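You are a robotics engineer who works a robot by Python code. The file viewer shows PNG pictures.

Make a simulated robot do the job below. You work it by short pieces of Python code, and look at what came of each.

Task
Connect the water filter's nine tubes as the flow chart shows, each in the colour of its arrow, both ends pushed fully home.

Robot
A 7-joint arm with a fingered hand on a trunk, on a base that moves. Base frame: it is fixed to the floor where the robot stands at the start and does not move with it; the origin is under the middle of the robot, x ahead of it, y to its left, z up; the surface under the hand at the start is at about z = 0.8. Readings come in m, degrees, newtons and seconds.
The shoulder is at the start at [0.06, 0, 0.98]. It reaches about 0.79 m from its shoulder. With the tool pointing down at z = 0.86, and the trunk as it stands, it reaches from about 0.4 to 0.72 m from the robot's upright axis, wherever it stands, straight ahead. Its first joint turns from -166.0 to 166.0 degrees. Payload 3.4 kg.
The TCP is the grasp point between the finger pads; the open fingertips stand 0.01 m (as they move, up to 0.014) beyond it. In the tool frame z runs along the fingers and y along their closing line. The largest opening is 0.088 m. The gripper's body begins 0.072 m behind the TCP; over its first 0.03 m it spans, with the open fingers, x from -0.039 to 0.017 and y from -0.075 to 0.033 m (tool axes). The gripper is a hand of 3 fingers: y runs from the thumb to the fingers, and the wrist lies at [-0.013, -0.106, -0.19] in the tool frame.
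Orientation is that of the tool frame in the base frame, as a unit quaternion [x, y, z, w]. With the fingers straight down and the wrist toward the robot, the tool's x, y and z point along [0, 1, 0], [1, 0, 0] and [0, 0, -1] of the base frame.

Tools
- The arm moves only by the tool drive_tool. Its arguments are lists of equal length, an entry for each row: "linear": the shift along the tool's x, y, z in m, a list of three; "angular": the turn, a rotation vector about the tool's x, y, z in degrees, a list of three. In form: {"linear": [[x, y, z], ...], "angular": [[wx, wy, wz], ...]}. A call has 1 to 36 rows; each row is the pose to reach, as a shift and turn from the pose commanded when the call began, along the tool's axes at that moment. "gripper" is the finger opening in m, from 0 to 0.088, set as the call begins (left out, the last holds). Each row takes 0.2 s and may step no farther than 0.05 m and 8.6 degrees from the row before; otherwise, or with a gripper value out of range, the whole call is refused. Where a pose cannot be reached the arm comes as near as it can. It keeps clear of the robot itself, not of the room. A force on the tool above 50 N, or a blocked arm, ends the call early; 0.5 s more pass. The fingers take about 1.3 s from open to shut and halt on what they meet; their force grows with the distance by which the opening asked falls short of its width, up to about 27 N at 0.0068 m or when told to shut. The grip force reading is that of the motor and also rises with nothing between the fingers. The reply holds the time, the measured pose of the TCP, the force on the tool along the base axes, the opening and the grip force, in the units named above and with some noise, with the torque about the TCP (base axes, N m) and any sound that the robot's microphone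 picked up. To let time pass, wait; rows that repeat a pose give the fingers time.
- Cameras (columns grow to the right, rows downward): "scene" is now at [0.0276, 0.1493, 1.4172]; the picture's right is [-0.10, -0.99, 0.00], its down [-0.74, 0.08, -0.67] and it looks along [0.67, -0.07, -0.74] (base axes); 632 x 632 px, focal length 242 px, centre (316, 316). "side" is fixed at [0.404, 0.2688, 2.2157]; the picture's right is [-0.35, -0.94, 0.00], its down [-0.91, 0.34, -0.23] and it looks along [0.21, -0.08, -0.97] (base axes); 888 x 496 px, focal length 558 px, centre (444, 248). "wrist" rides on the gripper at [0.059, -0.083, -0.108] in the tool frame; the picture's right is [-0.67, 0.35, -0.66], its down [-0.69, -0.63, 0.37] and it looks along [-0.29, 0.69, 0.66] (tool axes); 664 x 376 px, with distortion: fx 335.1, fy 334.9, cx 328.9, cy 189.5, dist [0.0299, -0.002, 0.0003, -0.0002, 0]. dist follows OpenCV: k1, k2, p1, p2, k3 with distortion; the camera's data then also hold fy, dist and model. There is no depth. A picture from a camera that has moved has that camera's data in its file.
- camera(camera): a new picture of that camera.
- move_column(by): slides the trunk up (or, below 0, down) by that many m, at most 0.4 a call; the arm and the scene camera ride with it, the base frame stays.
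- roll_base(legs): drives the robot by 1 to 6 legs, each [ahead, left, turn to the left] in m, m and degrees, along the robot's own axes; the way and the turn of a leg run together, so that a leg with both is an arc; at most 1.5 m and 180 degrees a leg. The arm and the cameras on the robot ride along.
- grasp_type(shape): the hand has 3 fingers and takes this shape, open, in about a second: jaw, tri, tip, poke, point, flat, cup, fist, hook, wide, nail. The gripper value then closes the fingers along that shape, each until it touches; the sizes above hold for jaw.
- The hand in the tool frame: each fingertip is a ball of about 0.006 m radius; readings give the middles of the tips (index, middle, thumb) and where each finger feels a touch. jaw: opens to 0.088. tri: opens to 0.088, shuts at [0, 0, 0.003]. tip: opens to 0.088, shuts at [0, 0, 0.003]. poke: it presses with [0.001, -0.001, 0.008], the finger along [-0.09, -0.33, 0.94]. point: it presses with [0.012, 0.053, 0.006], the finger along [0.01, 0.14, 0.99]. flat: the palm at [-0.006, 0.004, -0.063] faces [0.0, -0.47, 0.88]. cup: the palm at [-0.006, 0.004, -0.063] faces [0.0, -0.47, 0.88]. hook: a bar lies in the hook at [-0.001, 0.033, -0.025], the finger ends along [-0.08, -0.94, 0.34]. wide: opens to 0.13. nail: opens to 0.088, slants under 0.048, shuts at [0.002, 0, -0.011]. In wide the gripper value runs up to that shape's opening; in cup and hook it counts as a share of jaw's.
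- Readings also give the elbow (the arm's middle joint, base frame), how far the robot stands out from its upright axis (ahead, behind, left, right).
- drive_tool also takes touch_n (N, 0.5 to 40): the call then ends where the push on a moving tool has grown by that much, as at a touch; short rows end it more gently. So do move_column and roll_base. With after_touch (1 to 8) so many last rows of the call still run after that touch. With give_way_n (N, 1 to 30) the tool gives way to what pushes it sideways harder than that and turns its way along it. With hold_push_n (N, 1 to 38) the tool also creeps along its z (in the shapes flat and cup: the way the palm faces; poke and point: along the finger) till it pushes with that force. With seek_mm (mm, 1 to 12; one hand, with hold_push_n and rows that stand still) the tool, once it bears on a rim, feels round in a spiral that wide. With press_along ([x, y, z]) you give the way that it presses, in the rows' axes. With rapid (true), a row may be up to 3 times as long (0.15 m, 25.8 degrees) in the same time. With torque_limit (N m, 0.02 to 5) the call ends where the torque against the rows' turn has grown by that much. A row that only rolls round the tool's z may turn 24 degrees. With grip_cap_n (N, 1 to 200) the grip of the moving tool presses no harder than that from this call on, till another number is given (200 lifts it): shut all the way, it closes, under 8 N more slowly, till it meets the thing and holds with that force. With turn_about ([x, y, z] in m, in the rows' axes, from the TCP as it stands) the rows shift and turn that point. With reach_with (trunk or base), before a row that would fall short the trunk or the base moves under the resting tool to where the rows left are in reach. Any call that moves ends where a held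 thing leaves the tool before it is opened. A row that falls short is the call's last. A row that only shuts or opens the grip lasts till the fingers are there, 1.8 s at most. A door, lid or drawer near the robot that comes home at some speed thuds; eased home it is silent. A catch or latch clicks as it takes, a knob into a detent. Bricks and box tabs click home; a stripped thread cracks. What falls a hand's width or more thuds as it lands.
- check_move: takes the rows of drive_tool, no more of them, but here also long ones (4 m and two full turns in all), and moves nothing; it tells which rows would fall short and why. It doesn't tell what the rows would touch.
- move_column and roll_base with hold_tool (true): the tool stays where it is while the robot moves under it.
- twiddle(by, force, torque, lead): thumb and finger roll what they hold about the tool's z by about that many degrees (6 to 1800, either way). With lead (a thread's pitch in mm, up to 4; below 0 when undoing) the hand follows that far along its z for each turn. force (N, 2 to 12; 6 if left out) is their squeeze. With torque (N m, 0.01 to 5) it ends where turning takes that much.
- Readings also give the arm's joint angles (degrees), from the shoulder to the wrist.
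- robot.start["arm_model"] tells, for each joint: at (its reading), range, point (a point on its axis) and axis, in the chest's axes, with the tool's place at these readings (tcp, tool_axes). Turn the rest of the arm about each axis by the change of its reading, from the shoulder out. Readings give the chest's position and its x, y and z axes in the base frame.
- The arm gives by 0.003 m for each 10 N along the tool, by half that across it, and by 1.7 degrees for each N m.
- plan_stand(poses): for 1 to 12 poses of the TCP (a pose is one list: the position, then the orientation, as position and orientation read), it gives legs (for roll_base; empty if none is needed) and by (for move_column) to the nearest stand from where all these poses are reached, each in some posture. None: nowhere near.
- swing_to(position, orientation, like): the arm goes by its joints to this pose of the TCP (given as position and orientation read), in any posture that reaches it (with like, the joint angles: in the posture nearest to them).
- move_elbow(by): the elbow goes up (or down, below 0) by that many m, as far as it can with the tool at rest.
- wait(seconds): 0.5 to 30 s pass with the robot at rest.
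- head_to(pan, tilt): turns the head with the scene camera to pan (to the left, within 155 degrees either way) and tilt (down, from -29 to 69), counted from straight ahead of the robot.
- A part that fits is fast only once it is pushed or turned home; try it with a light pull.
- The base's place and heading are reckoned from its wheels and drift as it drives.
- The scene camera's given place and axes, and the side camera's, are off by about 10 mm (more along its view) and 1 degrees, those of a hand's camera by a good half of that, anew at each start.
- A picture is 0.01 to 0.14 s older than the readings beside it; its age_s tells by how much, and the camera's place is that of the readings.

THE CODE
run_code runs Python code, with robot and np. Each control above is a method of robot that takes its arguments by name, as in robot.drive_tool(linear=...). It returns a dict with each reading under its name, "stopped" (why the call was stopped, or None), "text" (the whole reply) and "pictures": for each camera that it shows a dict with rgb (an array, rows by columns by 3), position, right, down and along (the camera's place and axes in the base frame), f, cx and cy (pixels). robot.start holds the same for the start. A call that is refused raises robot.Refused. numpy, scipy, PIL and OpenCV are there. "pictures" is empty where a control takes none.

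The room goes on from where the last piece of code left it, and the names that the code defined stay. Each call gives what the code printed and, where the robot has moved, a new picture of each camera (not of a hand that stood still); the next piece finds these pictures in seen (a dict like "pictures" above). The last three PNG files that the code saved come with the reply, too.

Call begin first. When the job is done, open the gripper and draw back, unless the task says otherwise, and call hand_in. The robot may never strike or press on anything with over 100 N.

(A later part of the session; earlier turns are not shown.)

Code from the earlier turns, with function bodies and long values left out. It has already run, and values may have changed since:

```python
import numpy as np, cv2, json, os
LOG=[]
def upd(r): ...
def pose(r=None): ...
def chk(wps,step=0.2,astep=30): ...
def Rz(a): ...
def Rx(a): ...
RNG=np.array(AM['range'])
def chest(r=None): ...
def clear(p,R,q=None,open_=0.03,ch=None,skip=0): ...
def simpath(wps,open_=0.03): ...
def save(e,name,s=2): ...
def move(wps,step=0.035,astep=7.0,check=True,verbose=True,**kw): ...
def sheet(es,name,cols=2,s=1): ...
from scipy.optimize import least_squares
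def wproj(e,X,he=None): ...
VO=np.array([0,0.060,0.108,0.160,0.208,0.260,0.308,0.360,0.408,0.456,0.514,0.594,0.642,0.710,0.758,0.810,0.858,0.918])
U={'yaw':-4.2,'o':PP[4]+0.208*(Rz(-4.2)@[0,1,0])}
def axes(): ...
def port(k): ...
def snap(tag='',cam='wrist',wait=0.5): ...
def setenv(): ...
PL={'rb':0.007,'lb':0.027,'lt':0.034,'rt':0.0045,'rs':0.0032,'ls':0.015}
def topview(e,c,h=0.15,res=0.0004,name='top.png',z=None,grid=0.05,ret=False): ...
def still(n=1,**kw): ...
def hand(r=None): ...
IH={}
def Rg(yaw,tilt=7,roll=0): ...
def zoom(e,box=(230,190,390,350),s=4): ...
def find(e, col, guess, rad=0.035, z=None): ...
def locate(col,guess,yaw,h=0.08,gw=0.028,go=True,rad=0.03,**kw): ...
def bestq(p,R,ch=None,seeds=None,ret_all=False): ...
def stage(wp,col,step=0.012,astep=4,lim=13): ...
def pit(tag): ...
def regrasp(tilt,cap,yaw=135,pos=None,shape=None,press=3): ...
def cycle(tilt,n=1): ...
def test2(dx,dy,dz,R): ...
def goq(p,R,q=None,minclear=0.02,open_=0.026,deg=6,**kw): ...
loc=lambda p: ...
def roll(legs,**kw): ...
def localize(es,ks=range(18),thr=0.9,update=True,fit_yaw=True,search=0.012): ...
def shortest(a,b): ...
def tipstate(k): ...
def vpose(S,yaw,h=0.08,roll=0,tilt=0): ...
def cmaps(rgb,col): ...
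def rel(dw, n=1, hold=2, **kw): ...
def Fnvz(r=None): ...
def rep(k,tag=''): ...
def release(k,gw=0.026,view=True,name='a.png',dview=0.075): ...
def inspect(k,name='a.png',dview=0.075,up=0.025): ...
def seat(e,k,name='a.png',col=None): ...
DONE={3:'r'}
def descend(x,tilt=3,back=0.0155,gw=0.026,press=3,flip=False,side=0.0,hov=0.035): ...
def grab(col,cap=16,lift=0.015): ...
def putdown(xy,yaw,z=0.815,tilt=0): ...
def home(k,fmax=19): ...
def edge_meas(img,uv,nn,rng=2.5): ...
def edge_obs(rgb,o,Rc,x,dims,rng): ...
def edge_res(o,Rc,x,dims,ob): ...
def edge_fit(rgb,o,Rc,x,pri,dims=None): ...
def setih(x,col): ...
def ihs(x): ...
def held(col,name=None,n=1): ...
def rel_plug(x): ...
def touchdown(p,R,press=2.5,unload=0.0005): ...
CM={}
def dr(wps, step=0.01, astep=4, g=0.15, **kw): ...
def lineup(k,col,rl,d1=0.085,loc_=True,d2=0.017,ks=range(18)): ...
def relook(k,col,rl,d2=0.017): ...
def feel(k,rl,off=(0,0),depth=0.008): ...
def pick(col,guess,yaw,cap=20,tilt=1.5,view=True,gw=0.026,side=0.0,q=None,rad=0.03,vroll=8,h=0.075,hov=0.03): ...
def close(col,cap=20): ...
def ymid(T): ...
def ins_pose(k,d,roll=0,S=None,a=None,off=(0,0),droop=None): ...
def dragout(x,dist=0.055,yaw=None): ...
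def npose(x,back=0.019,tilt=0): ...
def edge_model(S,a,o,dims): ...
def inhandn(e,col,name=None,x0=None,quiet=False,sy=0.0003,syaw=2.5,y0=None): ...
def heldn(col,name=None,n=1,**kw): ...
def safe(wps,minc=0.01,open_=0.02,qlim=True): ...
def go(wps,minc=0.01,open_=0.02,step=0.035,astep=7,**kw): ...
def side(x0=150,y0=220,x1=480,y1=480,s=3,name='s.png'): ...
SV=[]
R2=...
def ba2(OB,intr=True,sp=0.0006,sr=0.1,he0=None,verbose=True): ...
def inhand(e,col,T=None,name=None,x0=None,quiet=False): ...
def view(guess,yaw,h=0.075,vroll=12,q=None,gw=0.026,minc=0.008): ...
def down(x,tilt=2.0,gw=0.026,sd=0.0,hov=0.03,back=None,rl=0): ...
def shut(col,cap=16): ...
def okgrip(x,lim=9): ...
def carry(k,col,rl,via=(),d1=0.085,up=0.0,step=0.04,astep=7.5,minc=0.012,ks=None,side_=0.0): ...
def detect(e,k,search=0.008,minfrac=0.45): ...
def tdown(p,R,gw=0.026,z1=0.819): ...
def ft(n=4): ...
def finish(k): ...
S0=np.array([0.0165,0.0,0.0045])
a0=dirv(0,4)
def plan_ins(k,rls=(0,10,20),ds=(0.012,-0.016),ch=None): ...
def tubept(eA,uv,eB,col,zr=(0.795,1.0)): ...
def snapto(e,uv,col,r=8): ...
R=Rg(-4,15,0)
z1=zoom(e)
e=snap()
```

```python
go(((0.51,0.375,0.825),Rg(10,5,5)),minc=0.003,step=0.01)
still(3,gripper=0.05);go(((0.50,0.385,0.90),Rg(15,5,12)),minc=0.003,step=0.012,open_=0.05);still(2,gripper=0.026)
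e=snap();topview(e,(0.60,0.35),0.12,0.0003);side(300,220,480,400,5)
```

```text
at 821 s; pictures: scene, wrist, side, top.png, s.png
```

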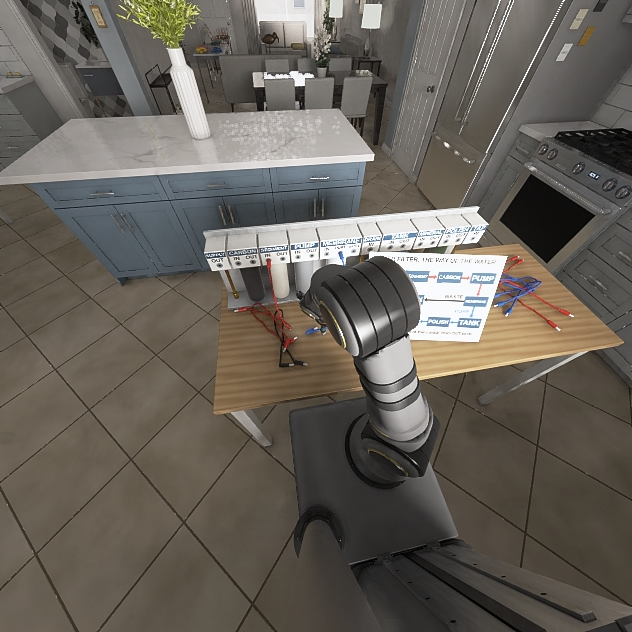

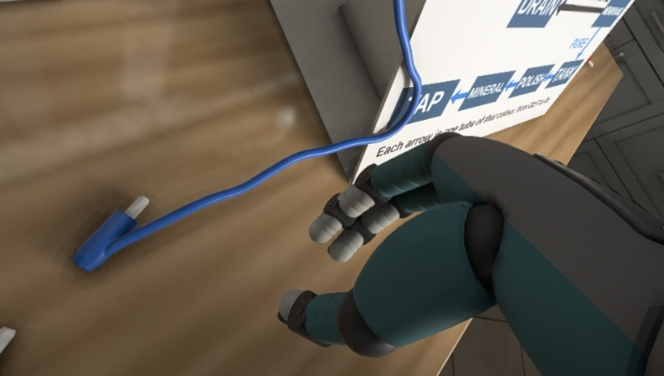

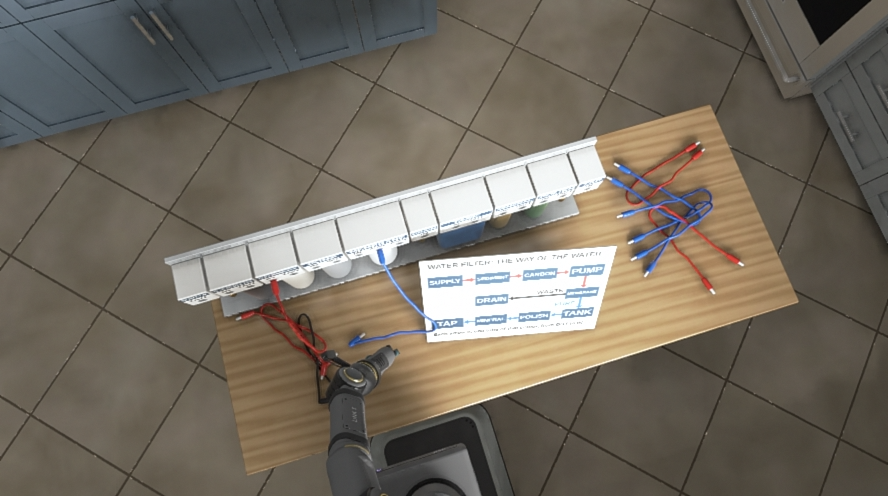

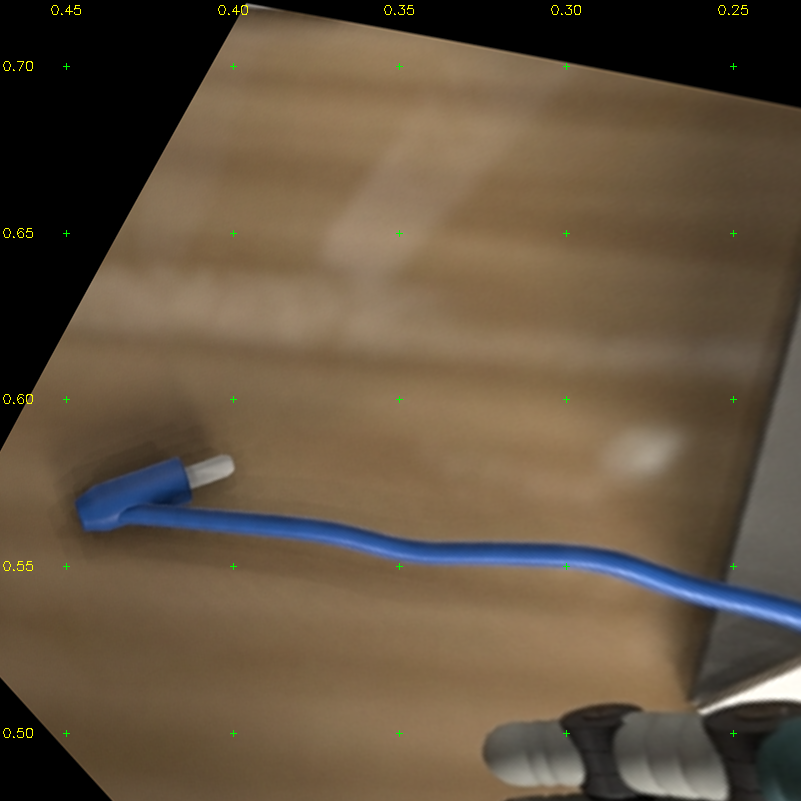

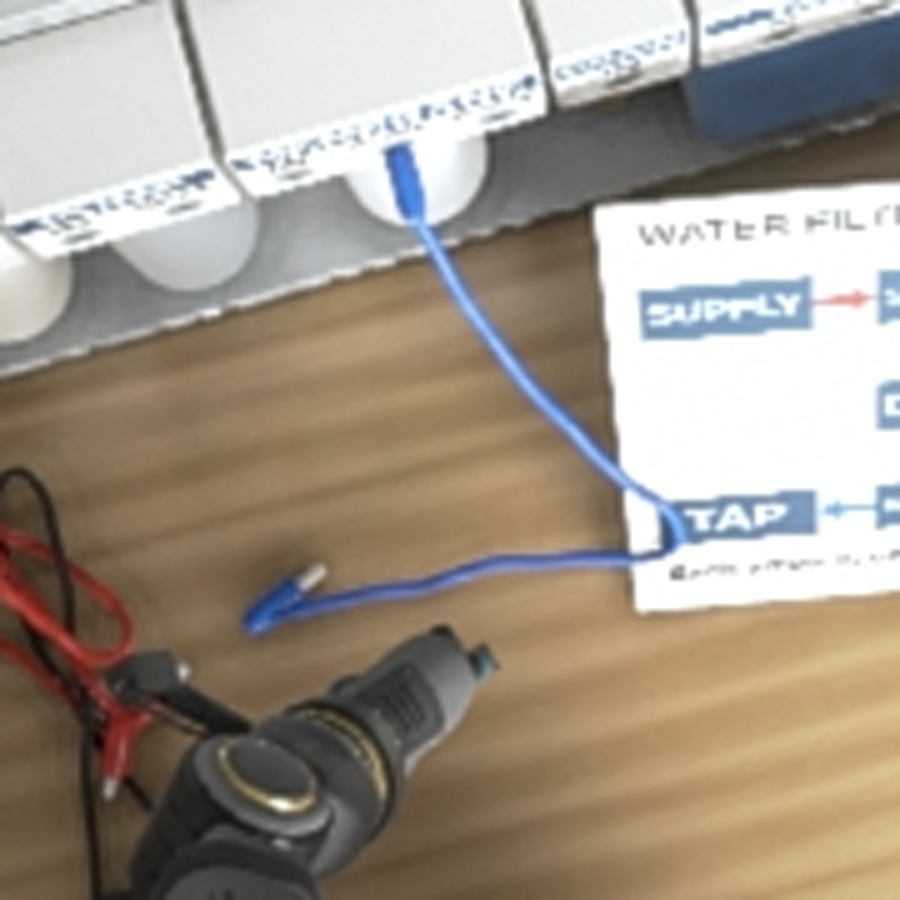

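```python
eA=e
go([((0.52,0.385,0.91),Rg(50,3,20)),((0.545,0.365,0.88),Rg(85,3,20))],minc=0.01);eB=snap()
for uv in((130,238),(165,220),(200,203),(240,188)):
    uv=snapto(eA,uv,'b',5);print(np.round(uv),tubept(eA,uv,eB,'b'))
save(eB,'a.png',1.5)
```

```text
[130. 238.] [([0.5611, 0.4242, 0.836], 83.0)]
[166. 221.] [([0.5614, 0.4031, 0.821], 48.0), ([0.5523, 0.419, 0.8945], 7.0)]
[201. 204.] [([0.5588, 0.3828, 0.825], 49.0)]
[241. 189.] [([0.5531, 0.3577, 0.8275], 48.0)]
at 824 s; pictures: scene, wrist, side, a.png
```

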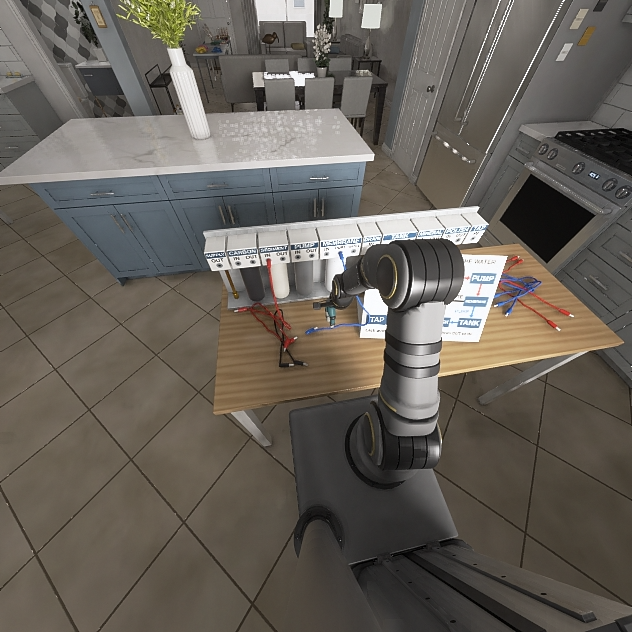

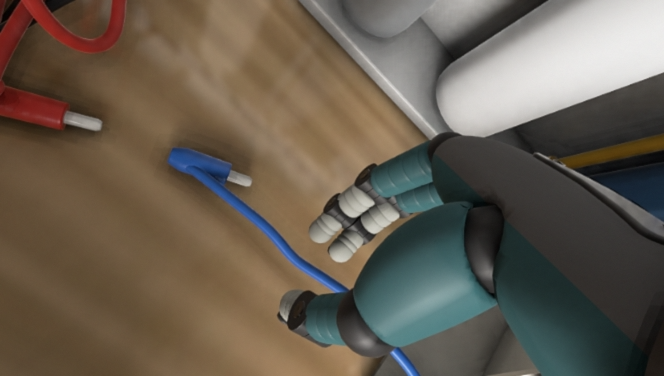

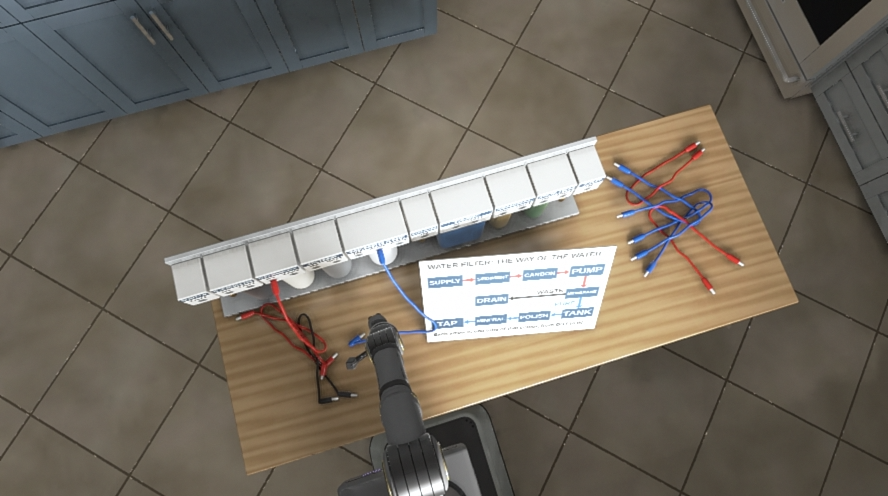

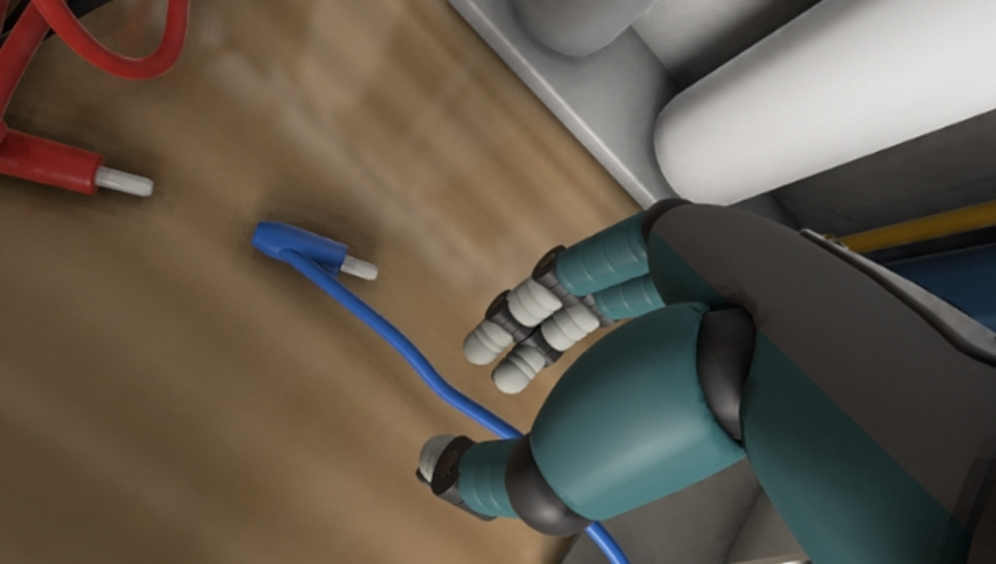

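```python
R=Rg(85,8,15)
go([((0.559,0.384,0.85),R),((0.559,0.384,0.823),R)],minc=0.008,open_=0.026,step=0.015)
e=snap();z1=zoom(e)
still(3,gripper=0,grip_cap_n=6);hand()
R2=Rg(80,8,15)
go([((0.575,0.38,0.878),R),((0.642,0.405,0.876),R2)],minc=0.003,step=0.015);e=snap();z2=e['pic']['rgb']
go([((0.615,0.372,0.832),R2),((0.60,0.355,0.822),R2)],minc=0.003,step=0.008)
e=snap();sheet([z2,e['pic']['rgb']],'a.png',2);topview(e,(0.61,0.42),0.1,0.0003)
```

```text
UNSAFE ({'table': 0.012, 'unit': 0.1072, 'chart': 0.0813}, 0.0, array([ 10.,  38.,  11., 117.,  -3.,   3.,   6.]), 28.3)
Traceback (most recent call last):
  File "code139", line 2, in <module>
    go([((0.559,0.384,0.85),R),((0.559,0.384,0.823),R)],minc=0.008,open_=0.026,step=0.015)
    ~~^^^^^^^^^^^^^^^^^^^^^^^^^^^^^^^^^^^^^^^^^^^^^^^^^^^^^^^^^^^^^^^^^^^^^^^^^^^^^^^^^^^^
  File "code100", line 8, in go
    safe(wps,minc,open_);r=move(wps,step=step,astep=astep,verbose=False,**kw);assert not r['stopped'],r['stopped'];return r
    ~~~~^^^^^^^^^^^^^^^^
  File "code100", line 5, in safe
    assert ok
           ^^
AssertionError
at 824 s; pictures: none, as the robot has not moved
```

```python
cp_,cR_=chest();print(RNG.T)
for dz in (0,-0.06,-0.12,-0.18):
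    ch=(cp_+[0,0,dz],cR_);o=[]
    for p,R in (((0.6,0.42,0.81),Rg(85,3,0)),((0.6,0.42,0.81),Rg(50,3,0)),((0.62,0.37,0.81),Rg(-10,3,0)),ins_pose(11,-0.018,10,S0,a0),ins_pose(7,-0.018,10,S0,a0),(port(11)+[-0.05,0,0.07],Rg(-3,4,10))):
        q=bestq(p,R,ch);o.append(None if q is None else q.round(0).astype(int).tolist())
    print(dz,o)
```

```text
[[-164.  -84. -147.    2. -164. -115. -172.]
 [ 164.  118.  147.  147.  164.  115.  172.]]
0 [[16, 46, 26, 117, -139, 25, 137], [-2, 47, 19, 111, -99, 40, 141], [-35, 65, -28, 78, -11, 56, 124], [10, 57, -16, 40, -12, 74, 77], [-18, 51, -21, 50, -11, 80, 98], [8, 43, -18, 50, -12, 75, 73]]
-0.06 [[14, 34, 26, 121, -123, 17, 126], [-22, 34, -2, 114, -76, 28, 126], [-31, 54, -21, 81, -20, 62, 126], [13, 64, -16, 14, -10, 90, 72], [-14, 52, -18, 37, -13, 91, 95], [11, 49, -19, 30, -9, 89, 68]]
-0.12 [[16, 23, 28, 121, -87, 13, 92], [-18, 24, 2, 115, -64, 33, 111], [-33, 46, -24, 82, -20, 68, 122], None, None, None]
-0.18 [[5, 12, 15, 120, -32, 14, 41], [-14, 16, 5, 113, -53, 39, 97], [-33, 40, -24, 80, -21, 75, 119], None, None, None]
at 824 s; pictures: none, as the robot has not moved
```

```python
R=Rg(80,8,28)
go([((0.558,0.384,0.85),R),((0.559,0.384,0.823),R)],minc=0.002,open_=0.026,step=0.015)
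e=snap();z1=zoom(e)
still(3,gripper=0,grip_cap_n=6);hand()
R2=Rg(78,8,24)
go([((0.575,0.38,0.878),R),((0.635,0.405,0.876),R2)],minc=0.003,step=0.015);e=snap();z2=e['pic']['rgb']
go([((0.612,0.372,0.832),R2),((0.598,0.355,0.822),R2)],minc=0.003,step=0.008)
e=snap();sheet([z2,e['pic']['rgb']],'a.png',2);topview(e,(0.61,0.42),0.1,0.0003)
```

```text
w 0.0001 gf 5.9 tips [[0.0049, 0.0023, 0.0026], [-0.0104, 0.0013, 0.0038], [0.0001, -0.011, 0.0043]] touch None stop None snd []
at 835 s; pictures: scene, wrist, side, a.png, top.png
```

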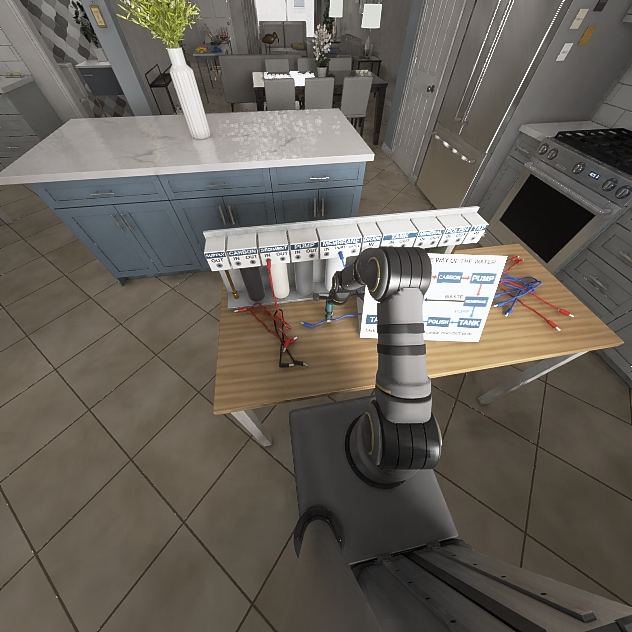

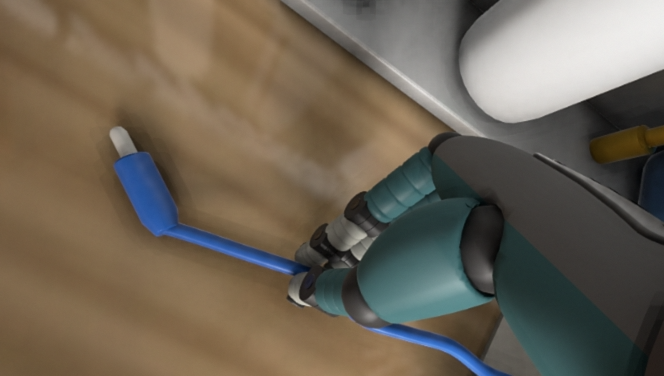

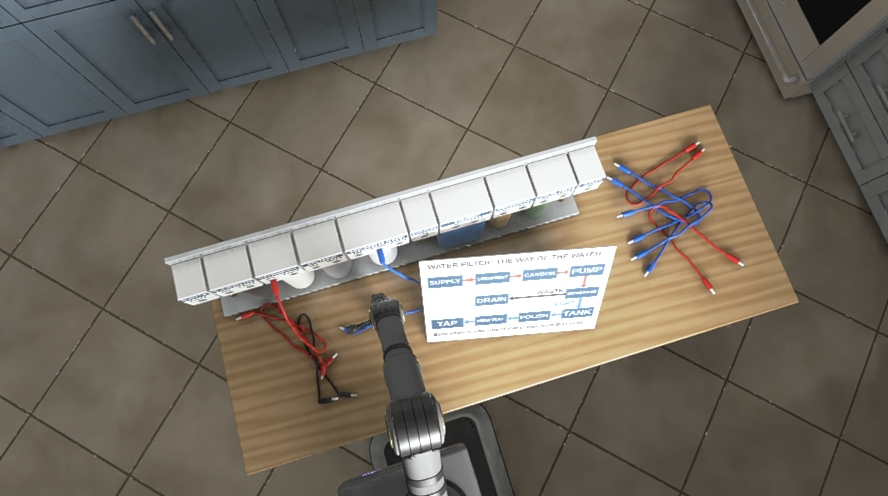

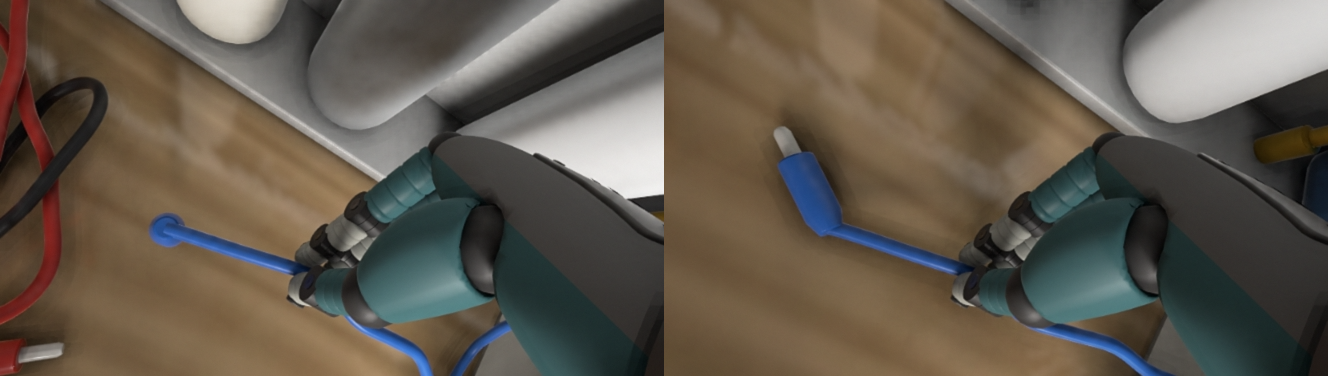

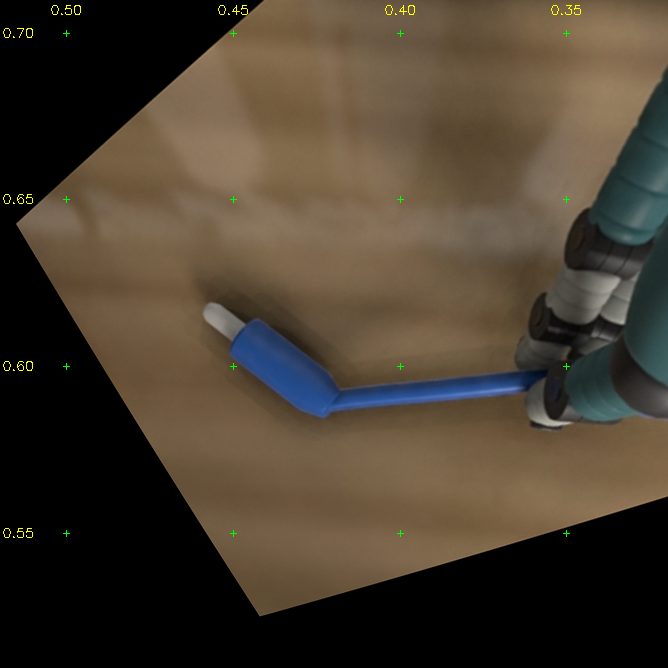

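```python
go((pose()[0]-[0,0,0.004],None),minc=0.0)
still(4,gripper=0.04);go(((0.59,0.36,0.875),Rg(72,5,22)),minc=0.003,step=0.012,open_=0.04);still(1,gripper=0.026)
e=snap();topview(e,(0.61,0.42),0.1,0.0003);print(find(e,'b',(0.61,0.445),0.05))
```

```text
(1.876314640045166, np.float64(0.6015), np.float64(0.4385), 48)
at 841 s; pictures: scene, wrist, side, top.png
```

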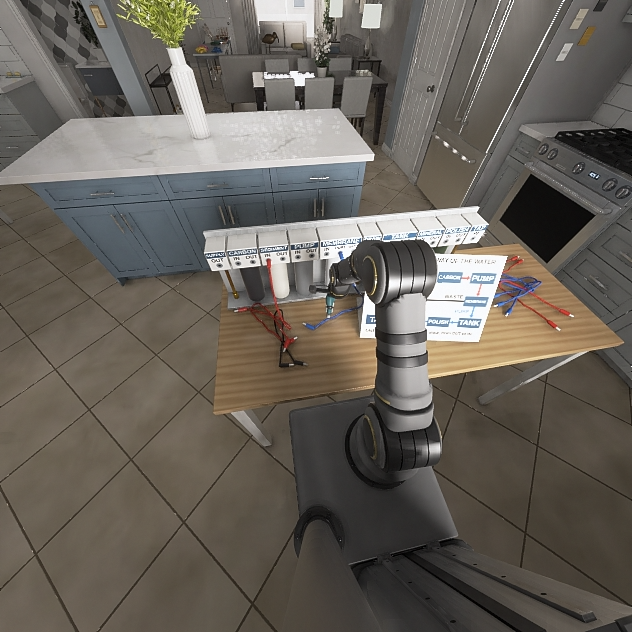

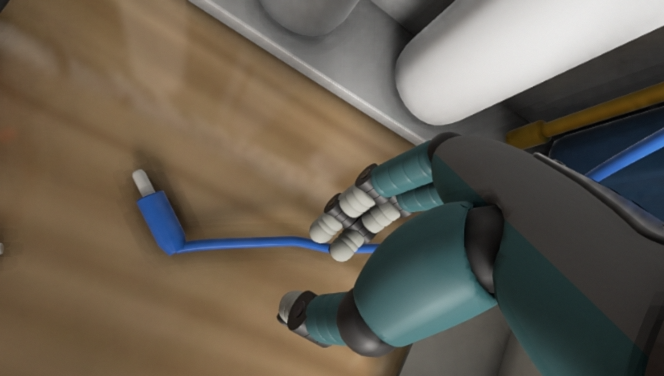

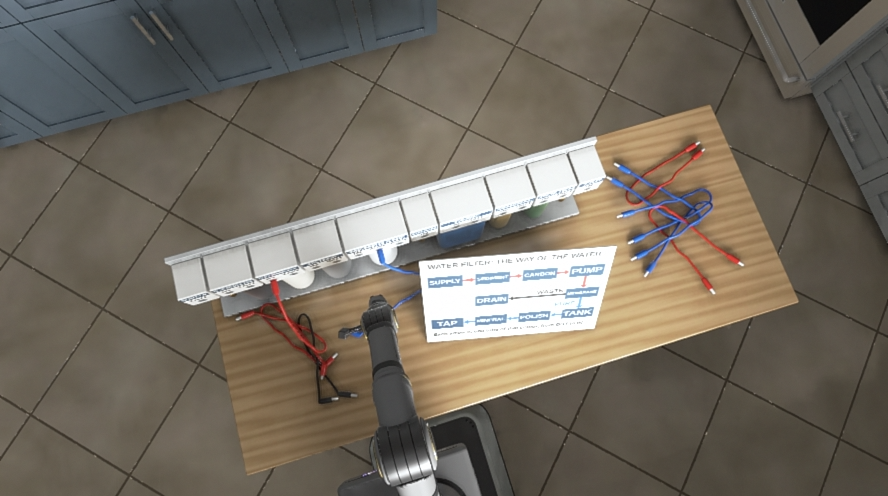

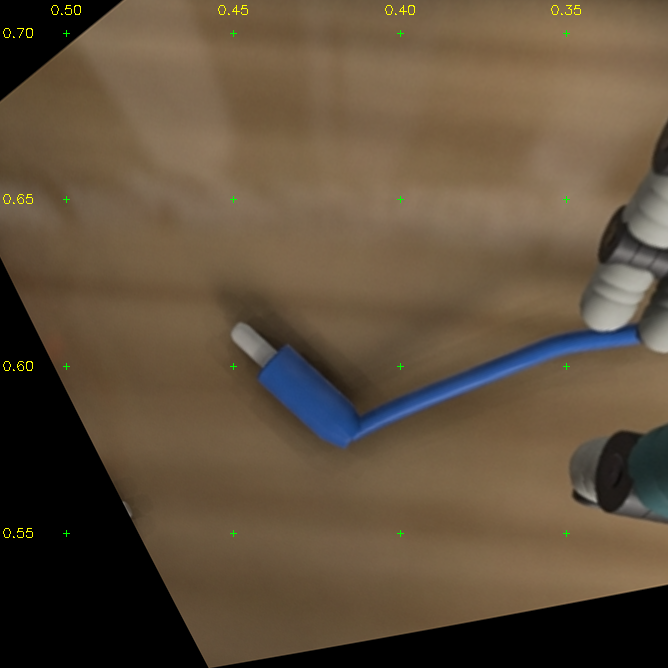

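```python
BV=[]   # views from the present stand
ZP=1.0216
def addview(e,search=0.008,thr=0.76):
    ob=[]
    for k in range(18):
        if k in DONE: continue
        d=detect(e,k,search)
        if d is not None and d[0]>thr: ob.append((k,d[1]))
    if ob and not any(v[0] is e for v in BV): BV.append((e,ob))
    return [k for k,_ in ob]
def relocate(syaw=0.3):
    km=int(round(np.mean([k for _,ob in BV for k,_ in ob])));c0=port(km).copy();c0[2]=ZP;yw=U['yaw'];n=len(BV)
    def f(x):
        V=Rz(yw+x[3])[:,1];r=[]
        for i,(e,ob) in enumerate(BV):
            X=c0+(x[:3]-x[4+3*i:7+3*i])*1e-3-np.array([VO[k]-VO[km] for k,_ in ob])[:,None]*V
            r.append(((wproj(e,X)-np.array([uv for _,uv in ob]))/0.3).ravel())
        return np.r_[np.concatenate(r),x[4:]/0.6,x[:3]/[10,10,0.5],x[3]/syaw]
    s=least_squares(f,np.zeros(4+3*n),loss='soft_l1');sd=np.sqrt(np.diag(np.linalg.inv(s.jac.T@s.jac)))
    U['yaw']=yw+s.x[3];U['o']=c0+s.x[:3]*1e-3+VO[km]*Rz(U['yaw'])[:,1];setenv();m=sum(2*len(ob) for _,ob in BV)
    print('reloc',n,'views shift',s.x[:4].round(2),'sd',sd[:4].round(2),'px %.2f'%(0.3*np.sqrt(np.mean(s.fun[:m]**2))),'last dv',s.x[-3:].round(1))
    return s.x[-3:]*1e-3
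i0=[i for i,e in enumerate(LOG) if e is SV[0]][0]
for e_ in LOG[i0:]:
    if e_['cam']=='wrist' and e_['tp'][0][2]>0.98:
        ks=addview(e_)
        if ks: print(ks,end=' ')
relocate()
view((0.6015,0.4385),48,vroll=14)
x=locate('b',(0.6015,0.4385),48,go=False,rad=0.02)
ok=down(x,tilt=3.5,back=0.0165)
if ok: x=shut('b')
```

```text
[7, 9] [9, 10, 11, 12, 13, 14, 15] [9, 10, 11, 12, 13] [9] [9] [6, 7, 9] [7, 9, 10, 11, 12, 13, 14, 15, 16] reloc 7 views shift [ 0.42 -0.91 -0.13  0.04] sd [0.33 0.3  0.26 0.04] px 0.28 last dv [-0.8 -0.1  0.1]
found [ 1.8959  0.601   0.4375 48.    ]
plug [ 0.6015  0.4383  0.8078 47.3086 -1.2449] rms 0.188
down at 0.8109 q [-59.3, 55.4, -41.7, 112.4, -14.8, 7.5, 92.0]
  ih tip [32.7 -0.3  3. ] yaw 2.2 pitch 1.3 z0 2.3 Sx 17.8 ty 4.6 res 0.11 w 0.84
w 0.0057 gf 15.7 tips [[0.0037, 0.0095, 0.0044], [-0.01, 0.0096, 0.0034], [-0.0004, -0.0111, 0.0035]] touch [[0.0052, 0.0073, 0.0048], [-0.0098, 0.0061, 0.0042], [0.0013, -0.007, 0.0028]] stop None snd []
at 850 s; pictures: scene, wrist, side, fit.png, ih.png
```

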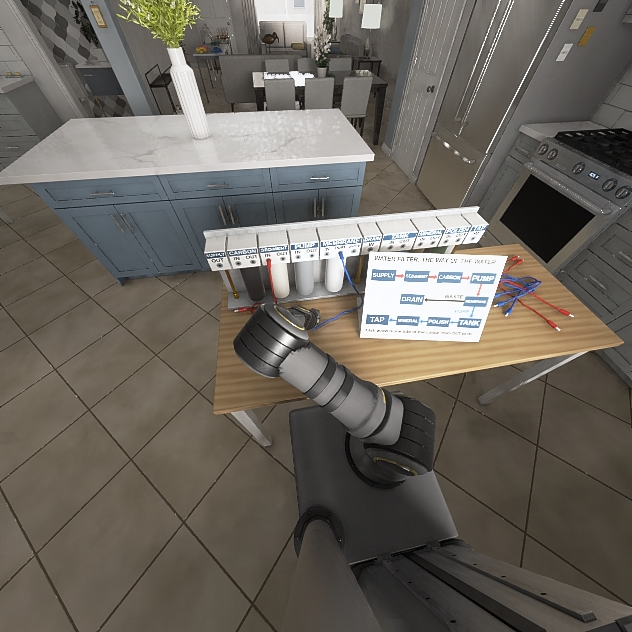

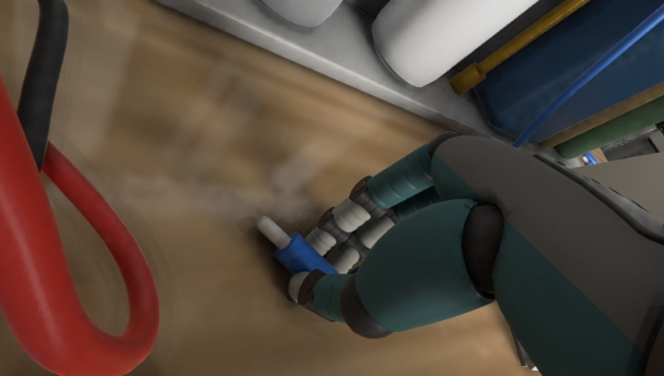

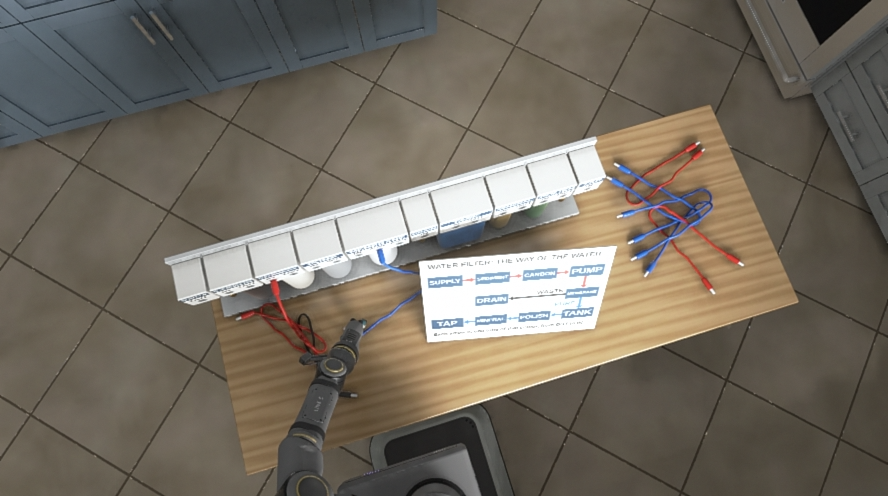

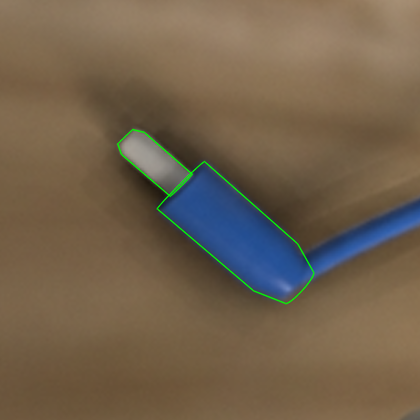

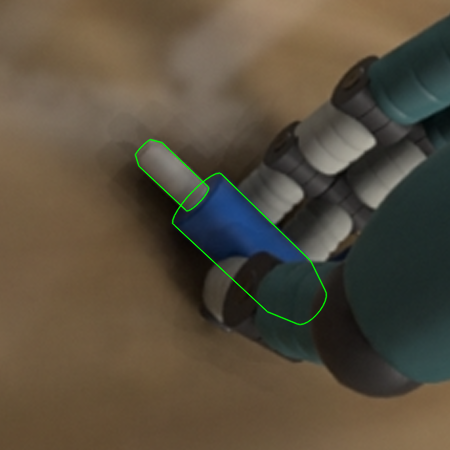

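```python
N,V,Z=axes()
def ip(k,d,rl,dz=0,dv=0):
    p,R=ins_pose(k,d,rl);return p+np.array([0,0,dz])+axes()[1]*dv,R
p,R=pose()
w=[(p+[0,-0.012,0.03],R@Rx(5)),((0.61,0.37,0.97),Rg(12,5,10)),ip(8,0.03,10,0.07,0.035),ip(9,0.002,10,0.08),ip(11,0.004,10,0.075)]
print(simpath(w,0.01));print(chk(w))
r=move(w,step=0.042,astep=7.5,verbose=False);assert not r['stopped']
x,e=held('b','ih.png');hand();side(330,215,520,360,5)
```

```text
({'table': 0.0188, 'unit': 0.0311, 'chart': 0.0309}, 0.0001, array([  4.,  54., -38.,  34.,   7.,  83.,  64.]), 31.1)
every row is in reach
fingertips at the last pose, as now bent (base frame): [[0.674, 0.109, 1.094], [0.66, 0.11, 1.095], [0.671, 0.13, 1.099]]
  ih tip [32.9 -0.9  3.7] yaw -0.8 pitch 1.0 z0 3.1 Sx 17.9 ty 2.0 res 0.17 w 0.91
w 0.0057 gf 16.0 tips [[0.0037, 0.0095, 0.0044], [-0.0096, 0.0088, 0.0041], [-0.0004, -0.0111, 0.0035]] touch [[0.0052, 0.0069, 0.0039], [-0.0089, 0.0064, 0.0022], [-0.0001, -0.0076, 0.0033]] stop None snd []
at 855 s; pictures: scene, wrist, side, ih.png, s.png
```

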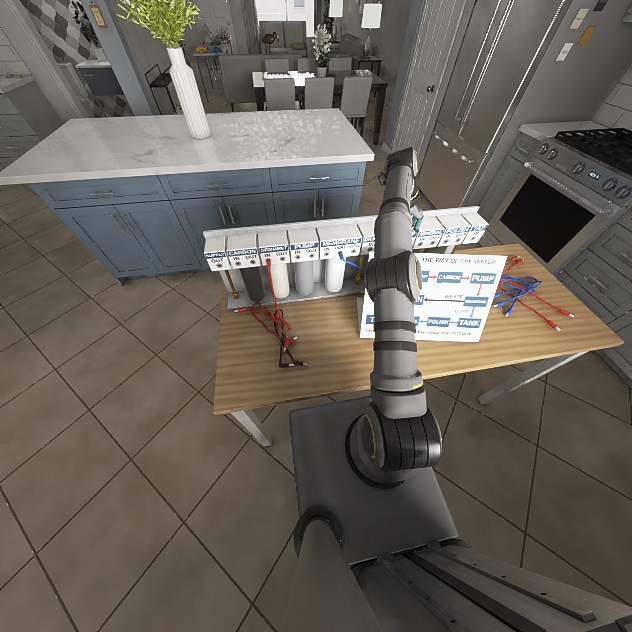

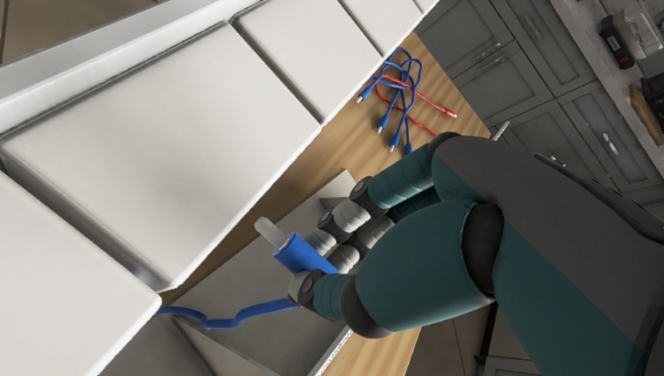

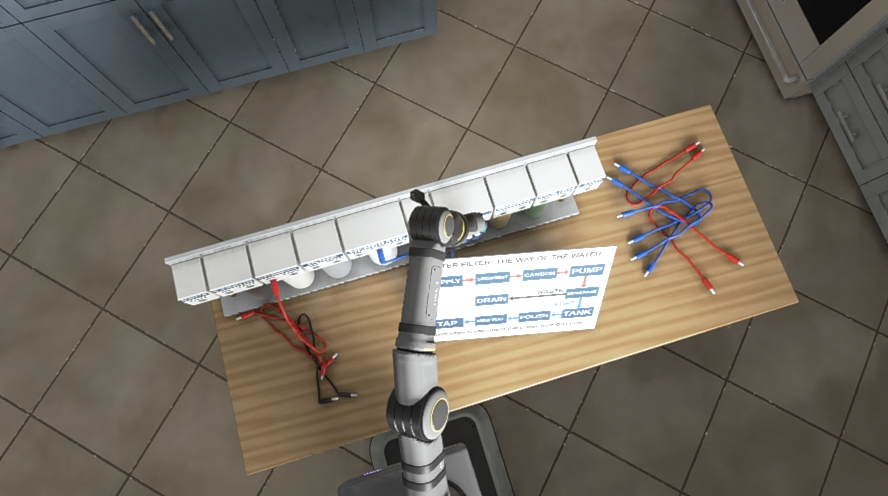

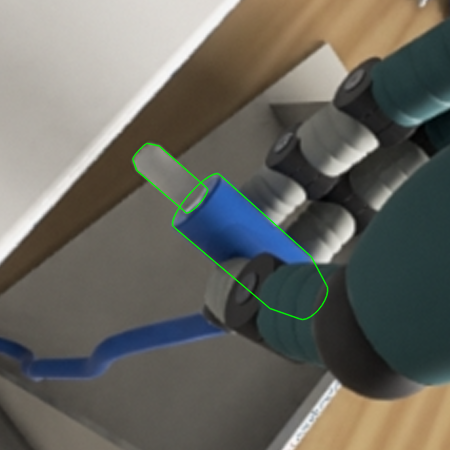

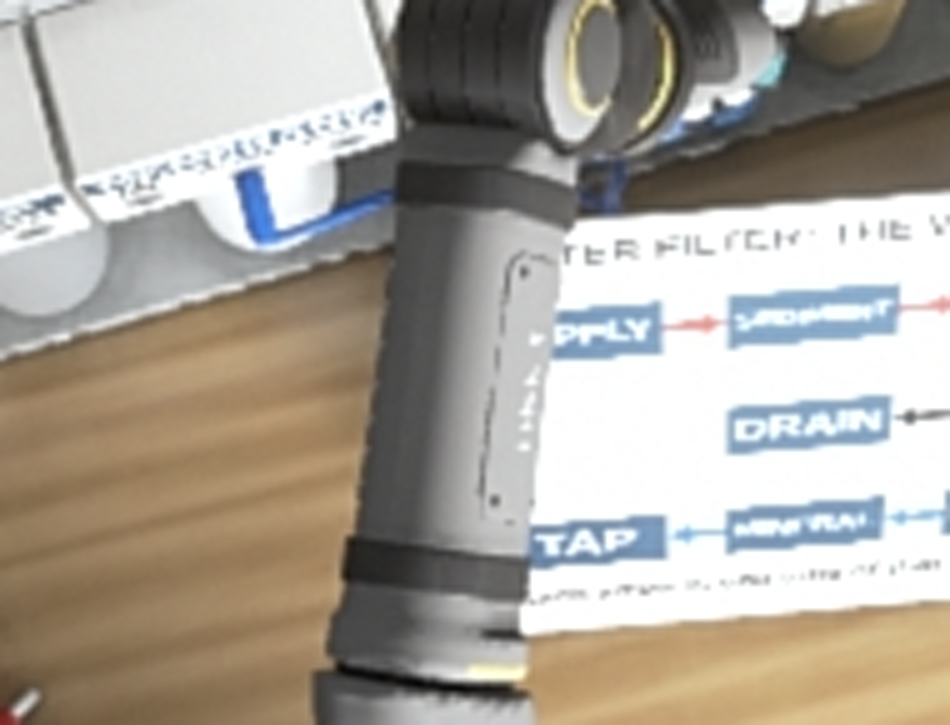

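```python
def sync(e,g=0.6):
    d=e['tp'][0]-CM['c'][0];n=np.linalg.norm(d)
    CM['c']=(CM['c'][0]+d*(1 if n>0.003 else g),e['tp'][1]);return (np.array(axes())@d*1000).round(1)
def aim(k,col,rl,d=0.009,step=0.025):
    w=ins_pose(k,d,rl);s=simpath([w],0.010);assert s[1]<0.002 and s[0]['chart']>0.003 and s[0]['unit']>0.003,s
    r=dr(w,step=step,astep=6,g=0);assert not r['stopped'];upd(robot.wait(seconds=0.7))
    x,e=held(col,'ih.png',2)
    if x is None: return None
    print('  sync',sync(e));c=clear(*ins_pose(k,-0.015,rl),open_=0.008);t=chk([ins_pose(k,-0.021,rl)]).split('\n')[0][:150];print('  clear at home',c,t)
    assert t.startswith('every row')
    return x
def cdepth(k): return (CM['c'][0]+CM['c'][1]@(IH['S']+IH['a']*PL['ls'])-port(k))@axes()[0]*1000
def probe(k,rl,off=(0,0)):
    dr(ins_pose(k,0.003,rl,off=off),step=0.006,g=0.2)
    r=dr(ins_pose(k,-0.008,rl,off=off),step=0.001,touch_n=2.5);upd(robot.wait(seconds=0.5));rep(k,'felt')
    for i in range(5):
        if cdepth(k)>=4.9 or Fnvz()[0]<-2.2: break
        dr(ins_pose(k,-(cdepth(k)+1.2)/1000,rl,off=off),step=0.001,g=0);upd(robot.wait(seconds=0.5));rep(k,' on')
    d=cdepth(k);print('  depth %.1f F %.1f'%(d,Fnvz()[0]));return d+Fnvz()[0]*0.4
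def push(k,fjam=8.5,fmax=17):
    N,V,Z=axes()
    for i in range(14):
        F=Fnvz();cor=V*np.clip(F[1]*0.0003,-0.0004,0.0004)+Z*np.clip(F[2]*0.0003,-0.0004,0.0004)
        r=rel(N*0.0015+cor,1,3);rep(k)
        if r.get('heard') and 'snap' in r['heard']: return 'snap'
        f=-Fnvz()[0];d=tipstate(k)[0][0]
        if r['stopped']: return 'stopped'
        if f>fjam and d<9: return 'jam'
        if f>fmax or d>20: return 'hard'
    return 'none'
CM['c']=e['tp']
x=aim(11,'b',10)
if okgrip(x): d=probe(11,10);print(d)
```

```text
ih tip [32.7  0.2  5.3] yaw 1.5 pitch 3.9 z0 3.1 Sx 17.7 ty 2.1 res 0.24 w 1.00
  ih tip [32.7  0.1  5.2] yaw 1.5 pitch 3.9 z0 3.0 Sx 17.7 ty 2.1 res 0.24 w 0.99
  sync [-2.3  2.8  2.2]
  clear at home {'table': 0.217, 'unit': 0.002, 'chart': 0.0415} every row is in reach
felt tip [ 0.8 -0.6 -0.3] F [-1.  -0.3 -0.2] gf 15.5 heard None tx [4.0, -8.5, 0.4] 
 on tip [ 1.  -0.4 -0.3] F [-3.1 -0.7  0.6] gf 15.8 heard None tx [3.9, -9.9, 0.3] 
  depth 2.9 F -3.1
1.604045649415505
at 863 s; pictures: scene, wrist, side, ih.png
```

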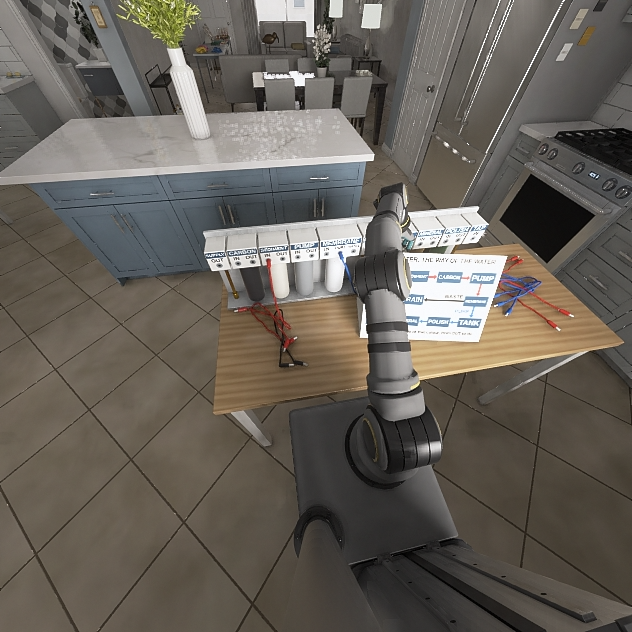

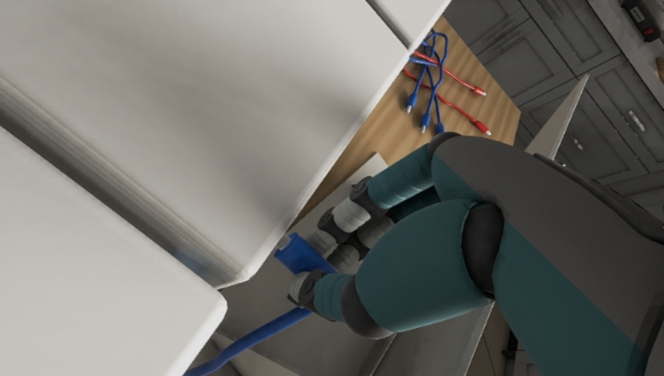

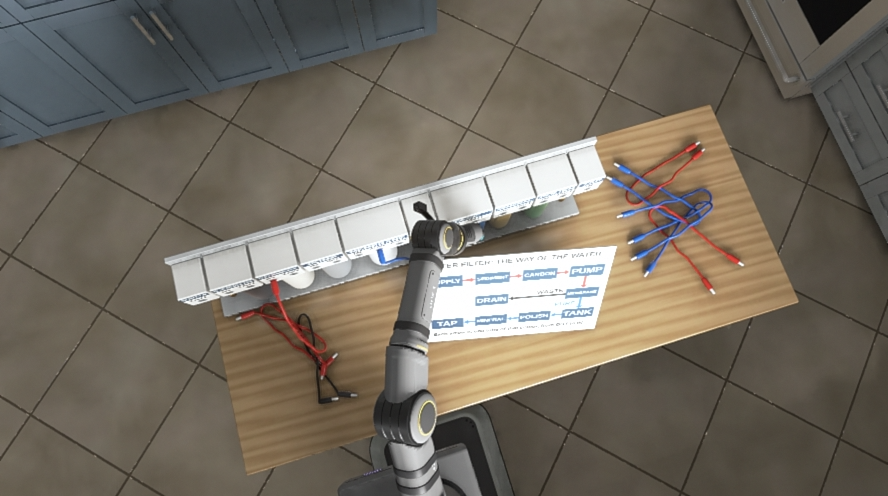

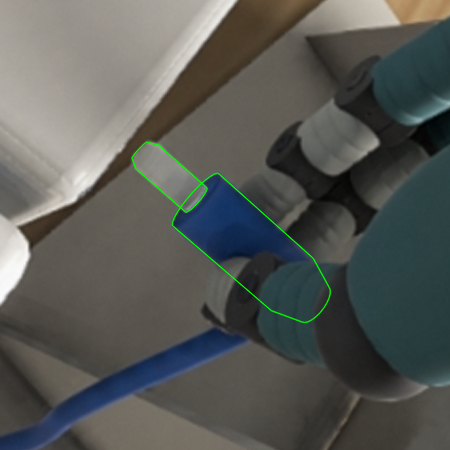

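```python
dr(ins_pose(11,0.003,10),step=0.004,g=0.1)
d=probe(11,10,off=(-0.0004,0.0016));print(d)
```

```text
felt tip [ 4.6 -1.9  1.8] F [-1.3  0.6 -0.6] gf 15.6 heard None tx [2.9, -8.6, 0.0] 
 on tip [ 4.9 -1.8  1.7] F [-2.3  0.3  0.1] gf 16.5 heard None tx [4.3, -9.5, 0.1] 
  depth 5.7 F -2.3
4.784367301378815
at 868 s; pictures: scene, wrist, side
```

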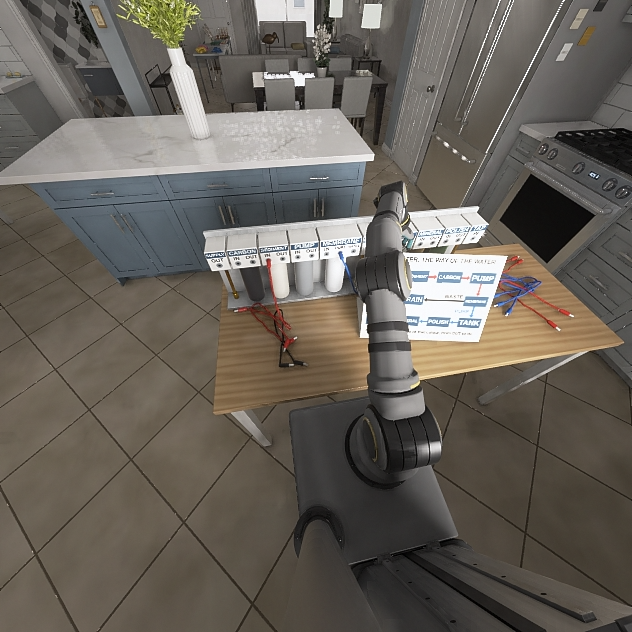

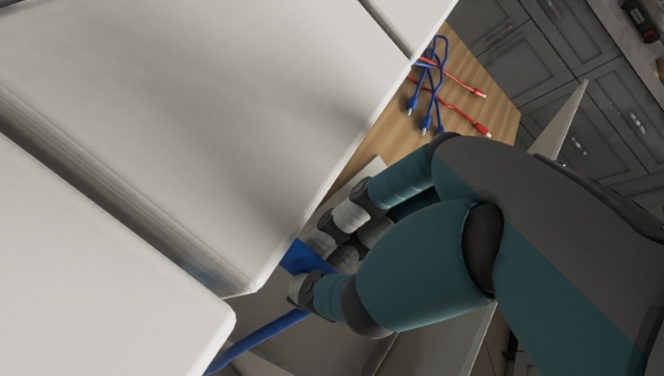

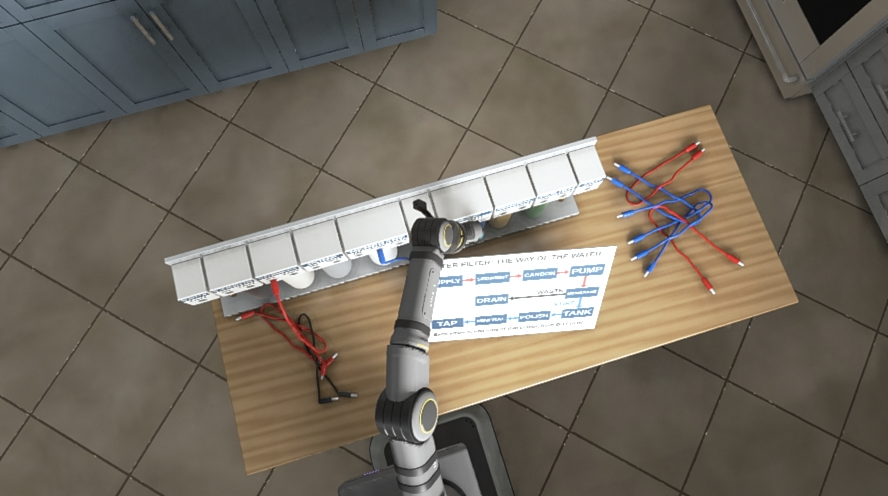

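```python
s=push(11);print(s)
if s=='snap':
    ok=finish(11);print(ok)
```

```text
tip [ 6.4 -2.4  1. ] F [-3.9  0.4 -0.2] gf 16.3 heard None tx [4.3, -9.0, -0.4] 
 tip [ 7.8 -2.   2.1] F [-4.  -0.2 -0.2] gf 16.2 heard None tx [6.0, -8.9, 0.9] 
 tip [ 9.  -2.3  1. ] F [-4.  -0.5 -0.5] gf 15.8 heard None tx [5.6, -9.3, 0.7] 
 tip [ 8.2 -1.5  1.3] F [-6.5  0.4  0.1] gf 15.7 heard None tx [5.8, -8.4, 1.9] 
 tip [11.1 -1.5  2.4] F [-9.2 -0.1 -0. ] gf 16.0 heard None tx [5.8, -8.5, 1.3] 
 tip [11.1 -2.7  1.2] F [-11.    0.5   0.5] gf 15.8 heard None tx [5.4, -9.6, -0.2] 
 tip [14.1 -1.8  2.2] F [-11.9   1.5   0.6] gf 16.2 heard None tx [5.3, -9.9, 0.0] 
 tip [14.3 -1.7  1.2] F [-13.3   1.    0.7] gf 16.3 heard None tx [4.2, -10.6, -0.1] 
 tip [17.5 -0.   1.8] F [-10.1   1.6   0.3] gf 16.2 heard snap tx [4.2, -10.2, 1.4] 
snap
more tip [17.9 -0.1  2. ] F [-11.3   2.1   0. ] gf 16.1 heard None tx [4.3, -9.6, -0.9] 
pull tip [15.3 -0.1  2. ] F [ 3.8 -0.5 -1.4] gf 16.3 heard None tx [4.1, -8.9, 2.4] 
True
at 883 s; pictures: scene, wrist, side
```

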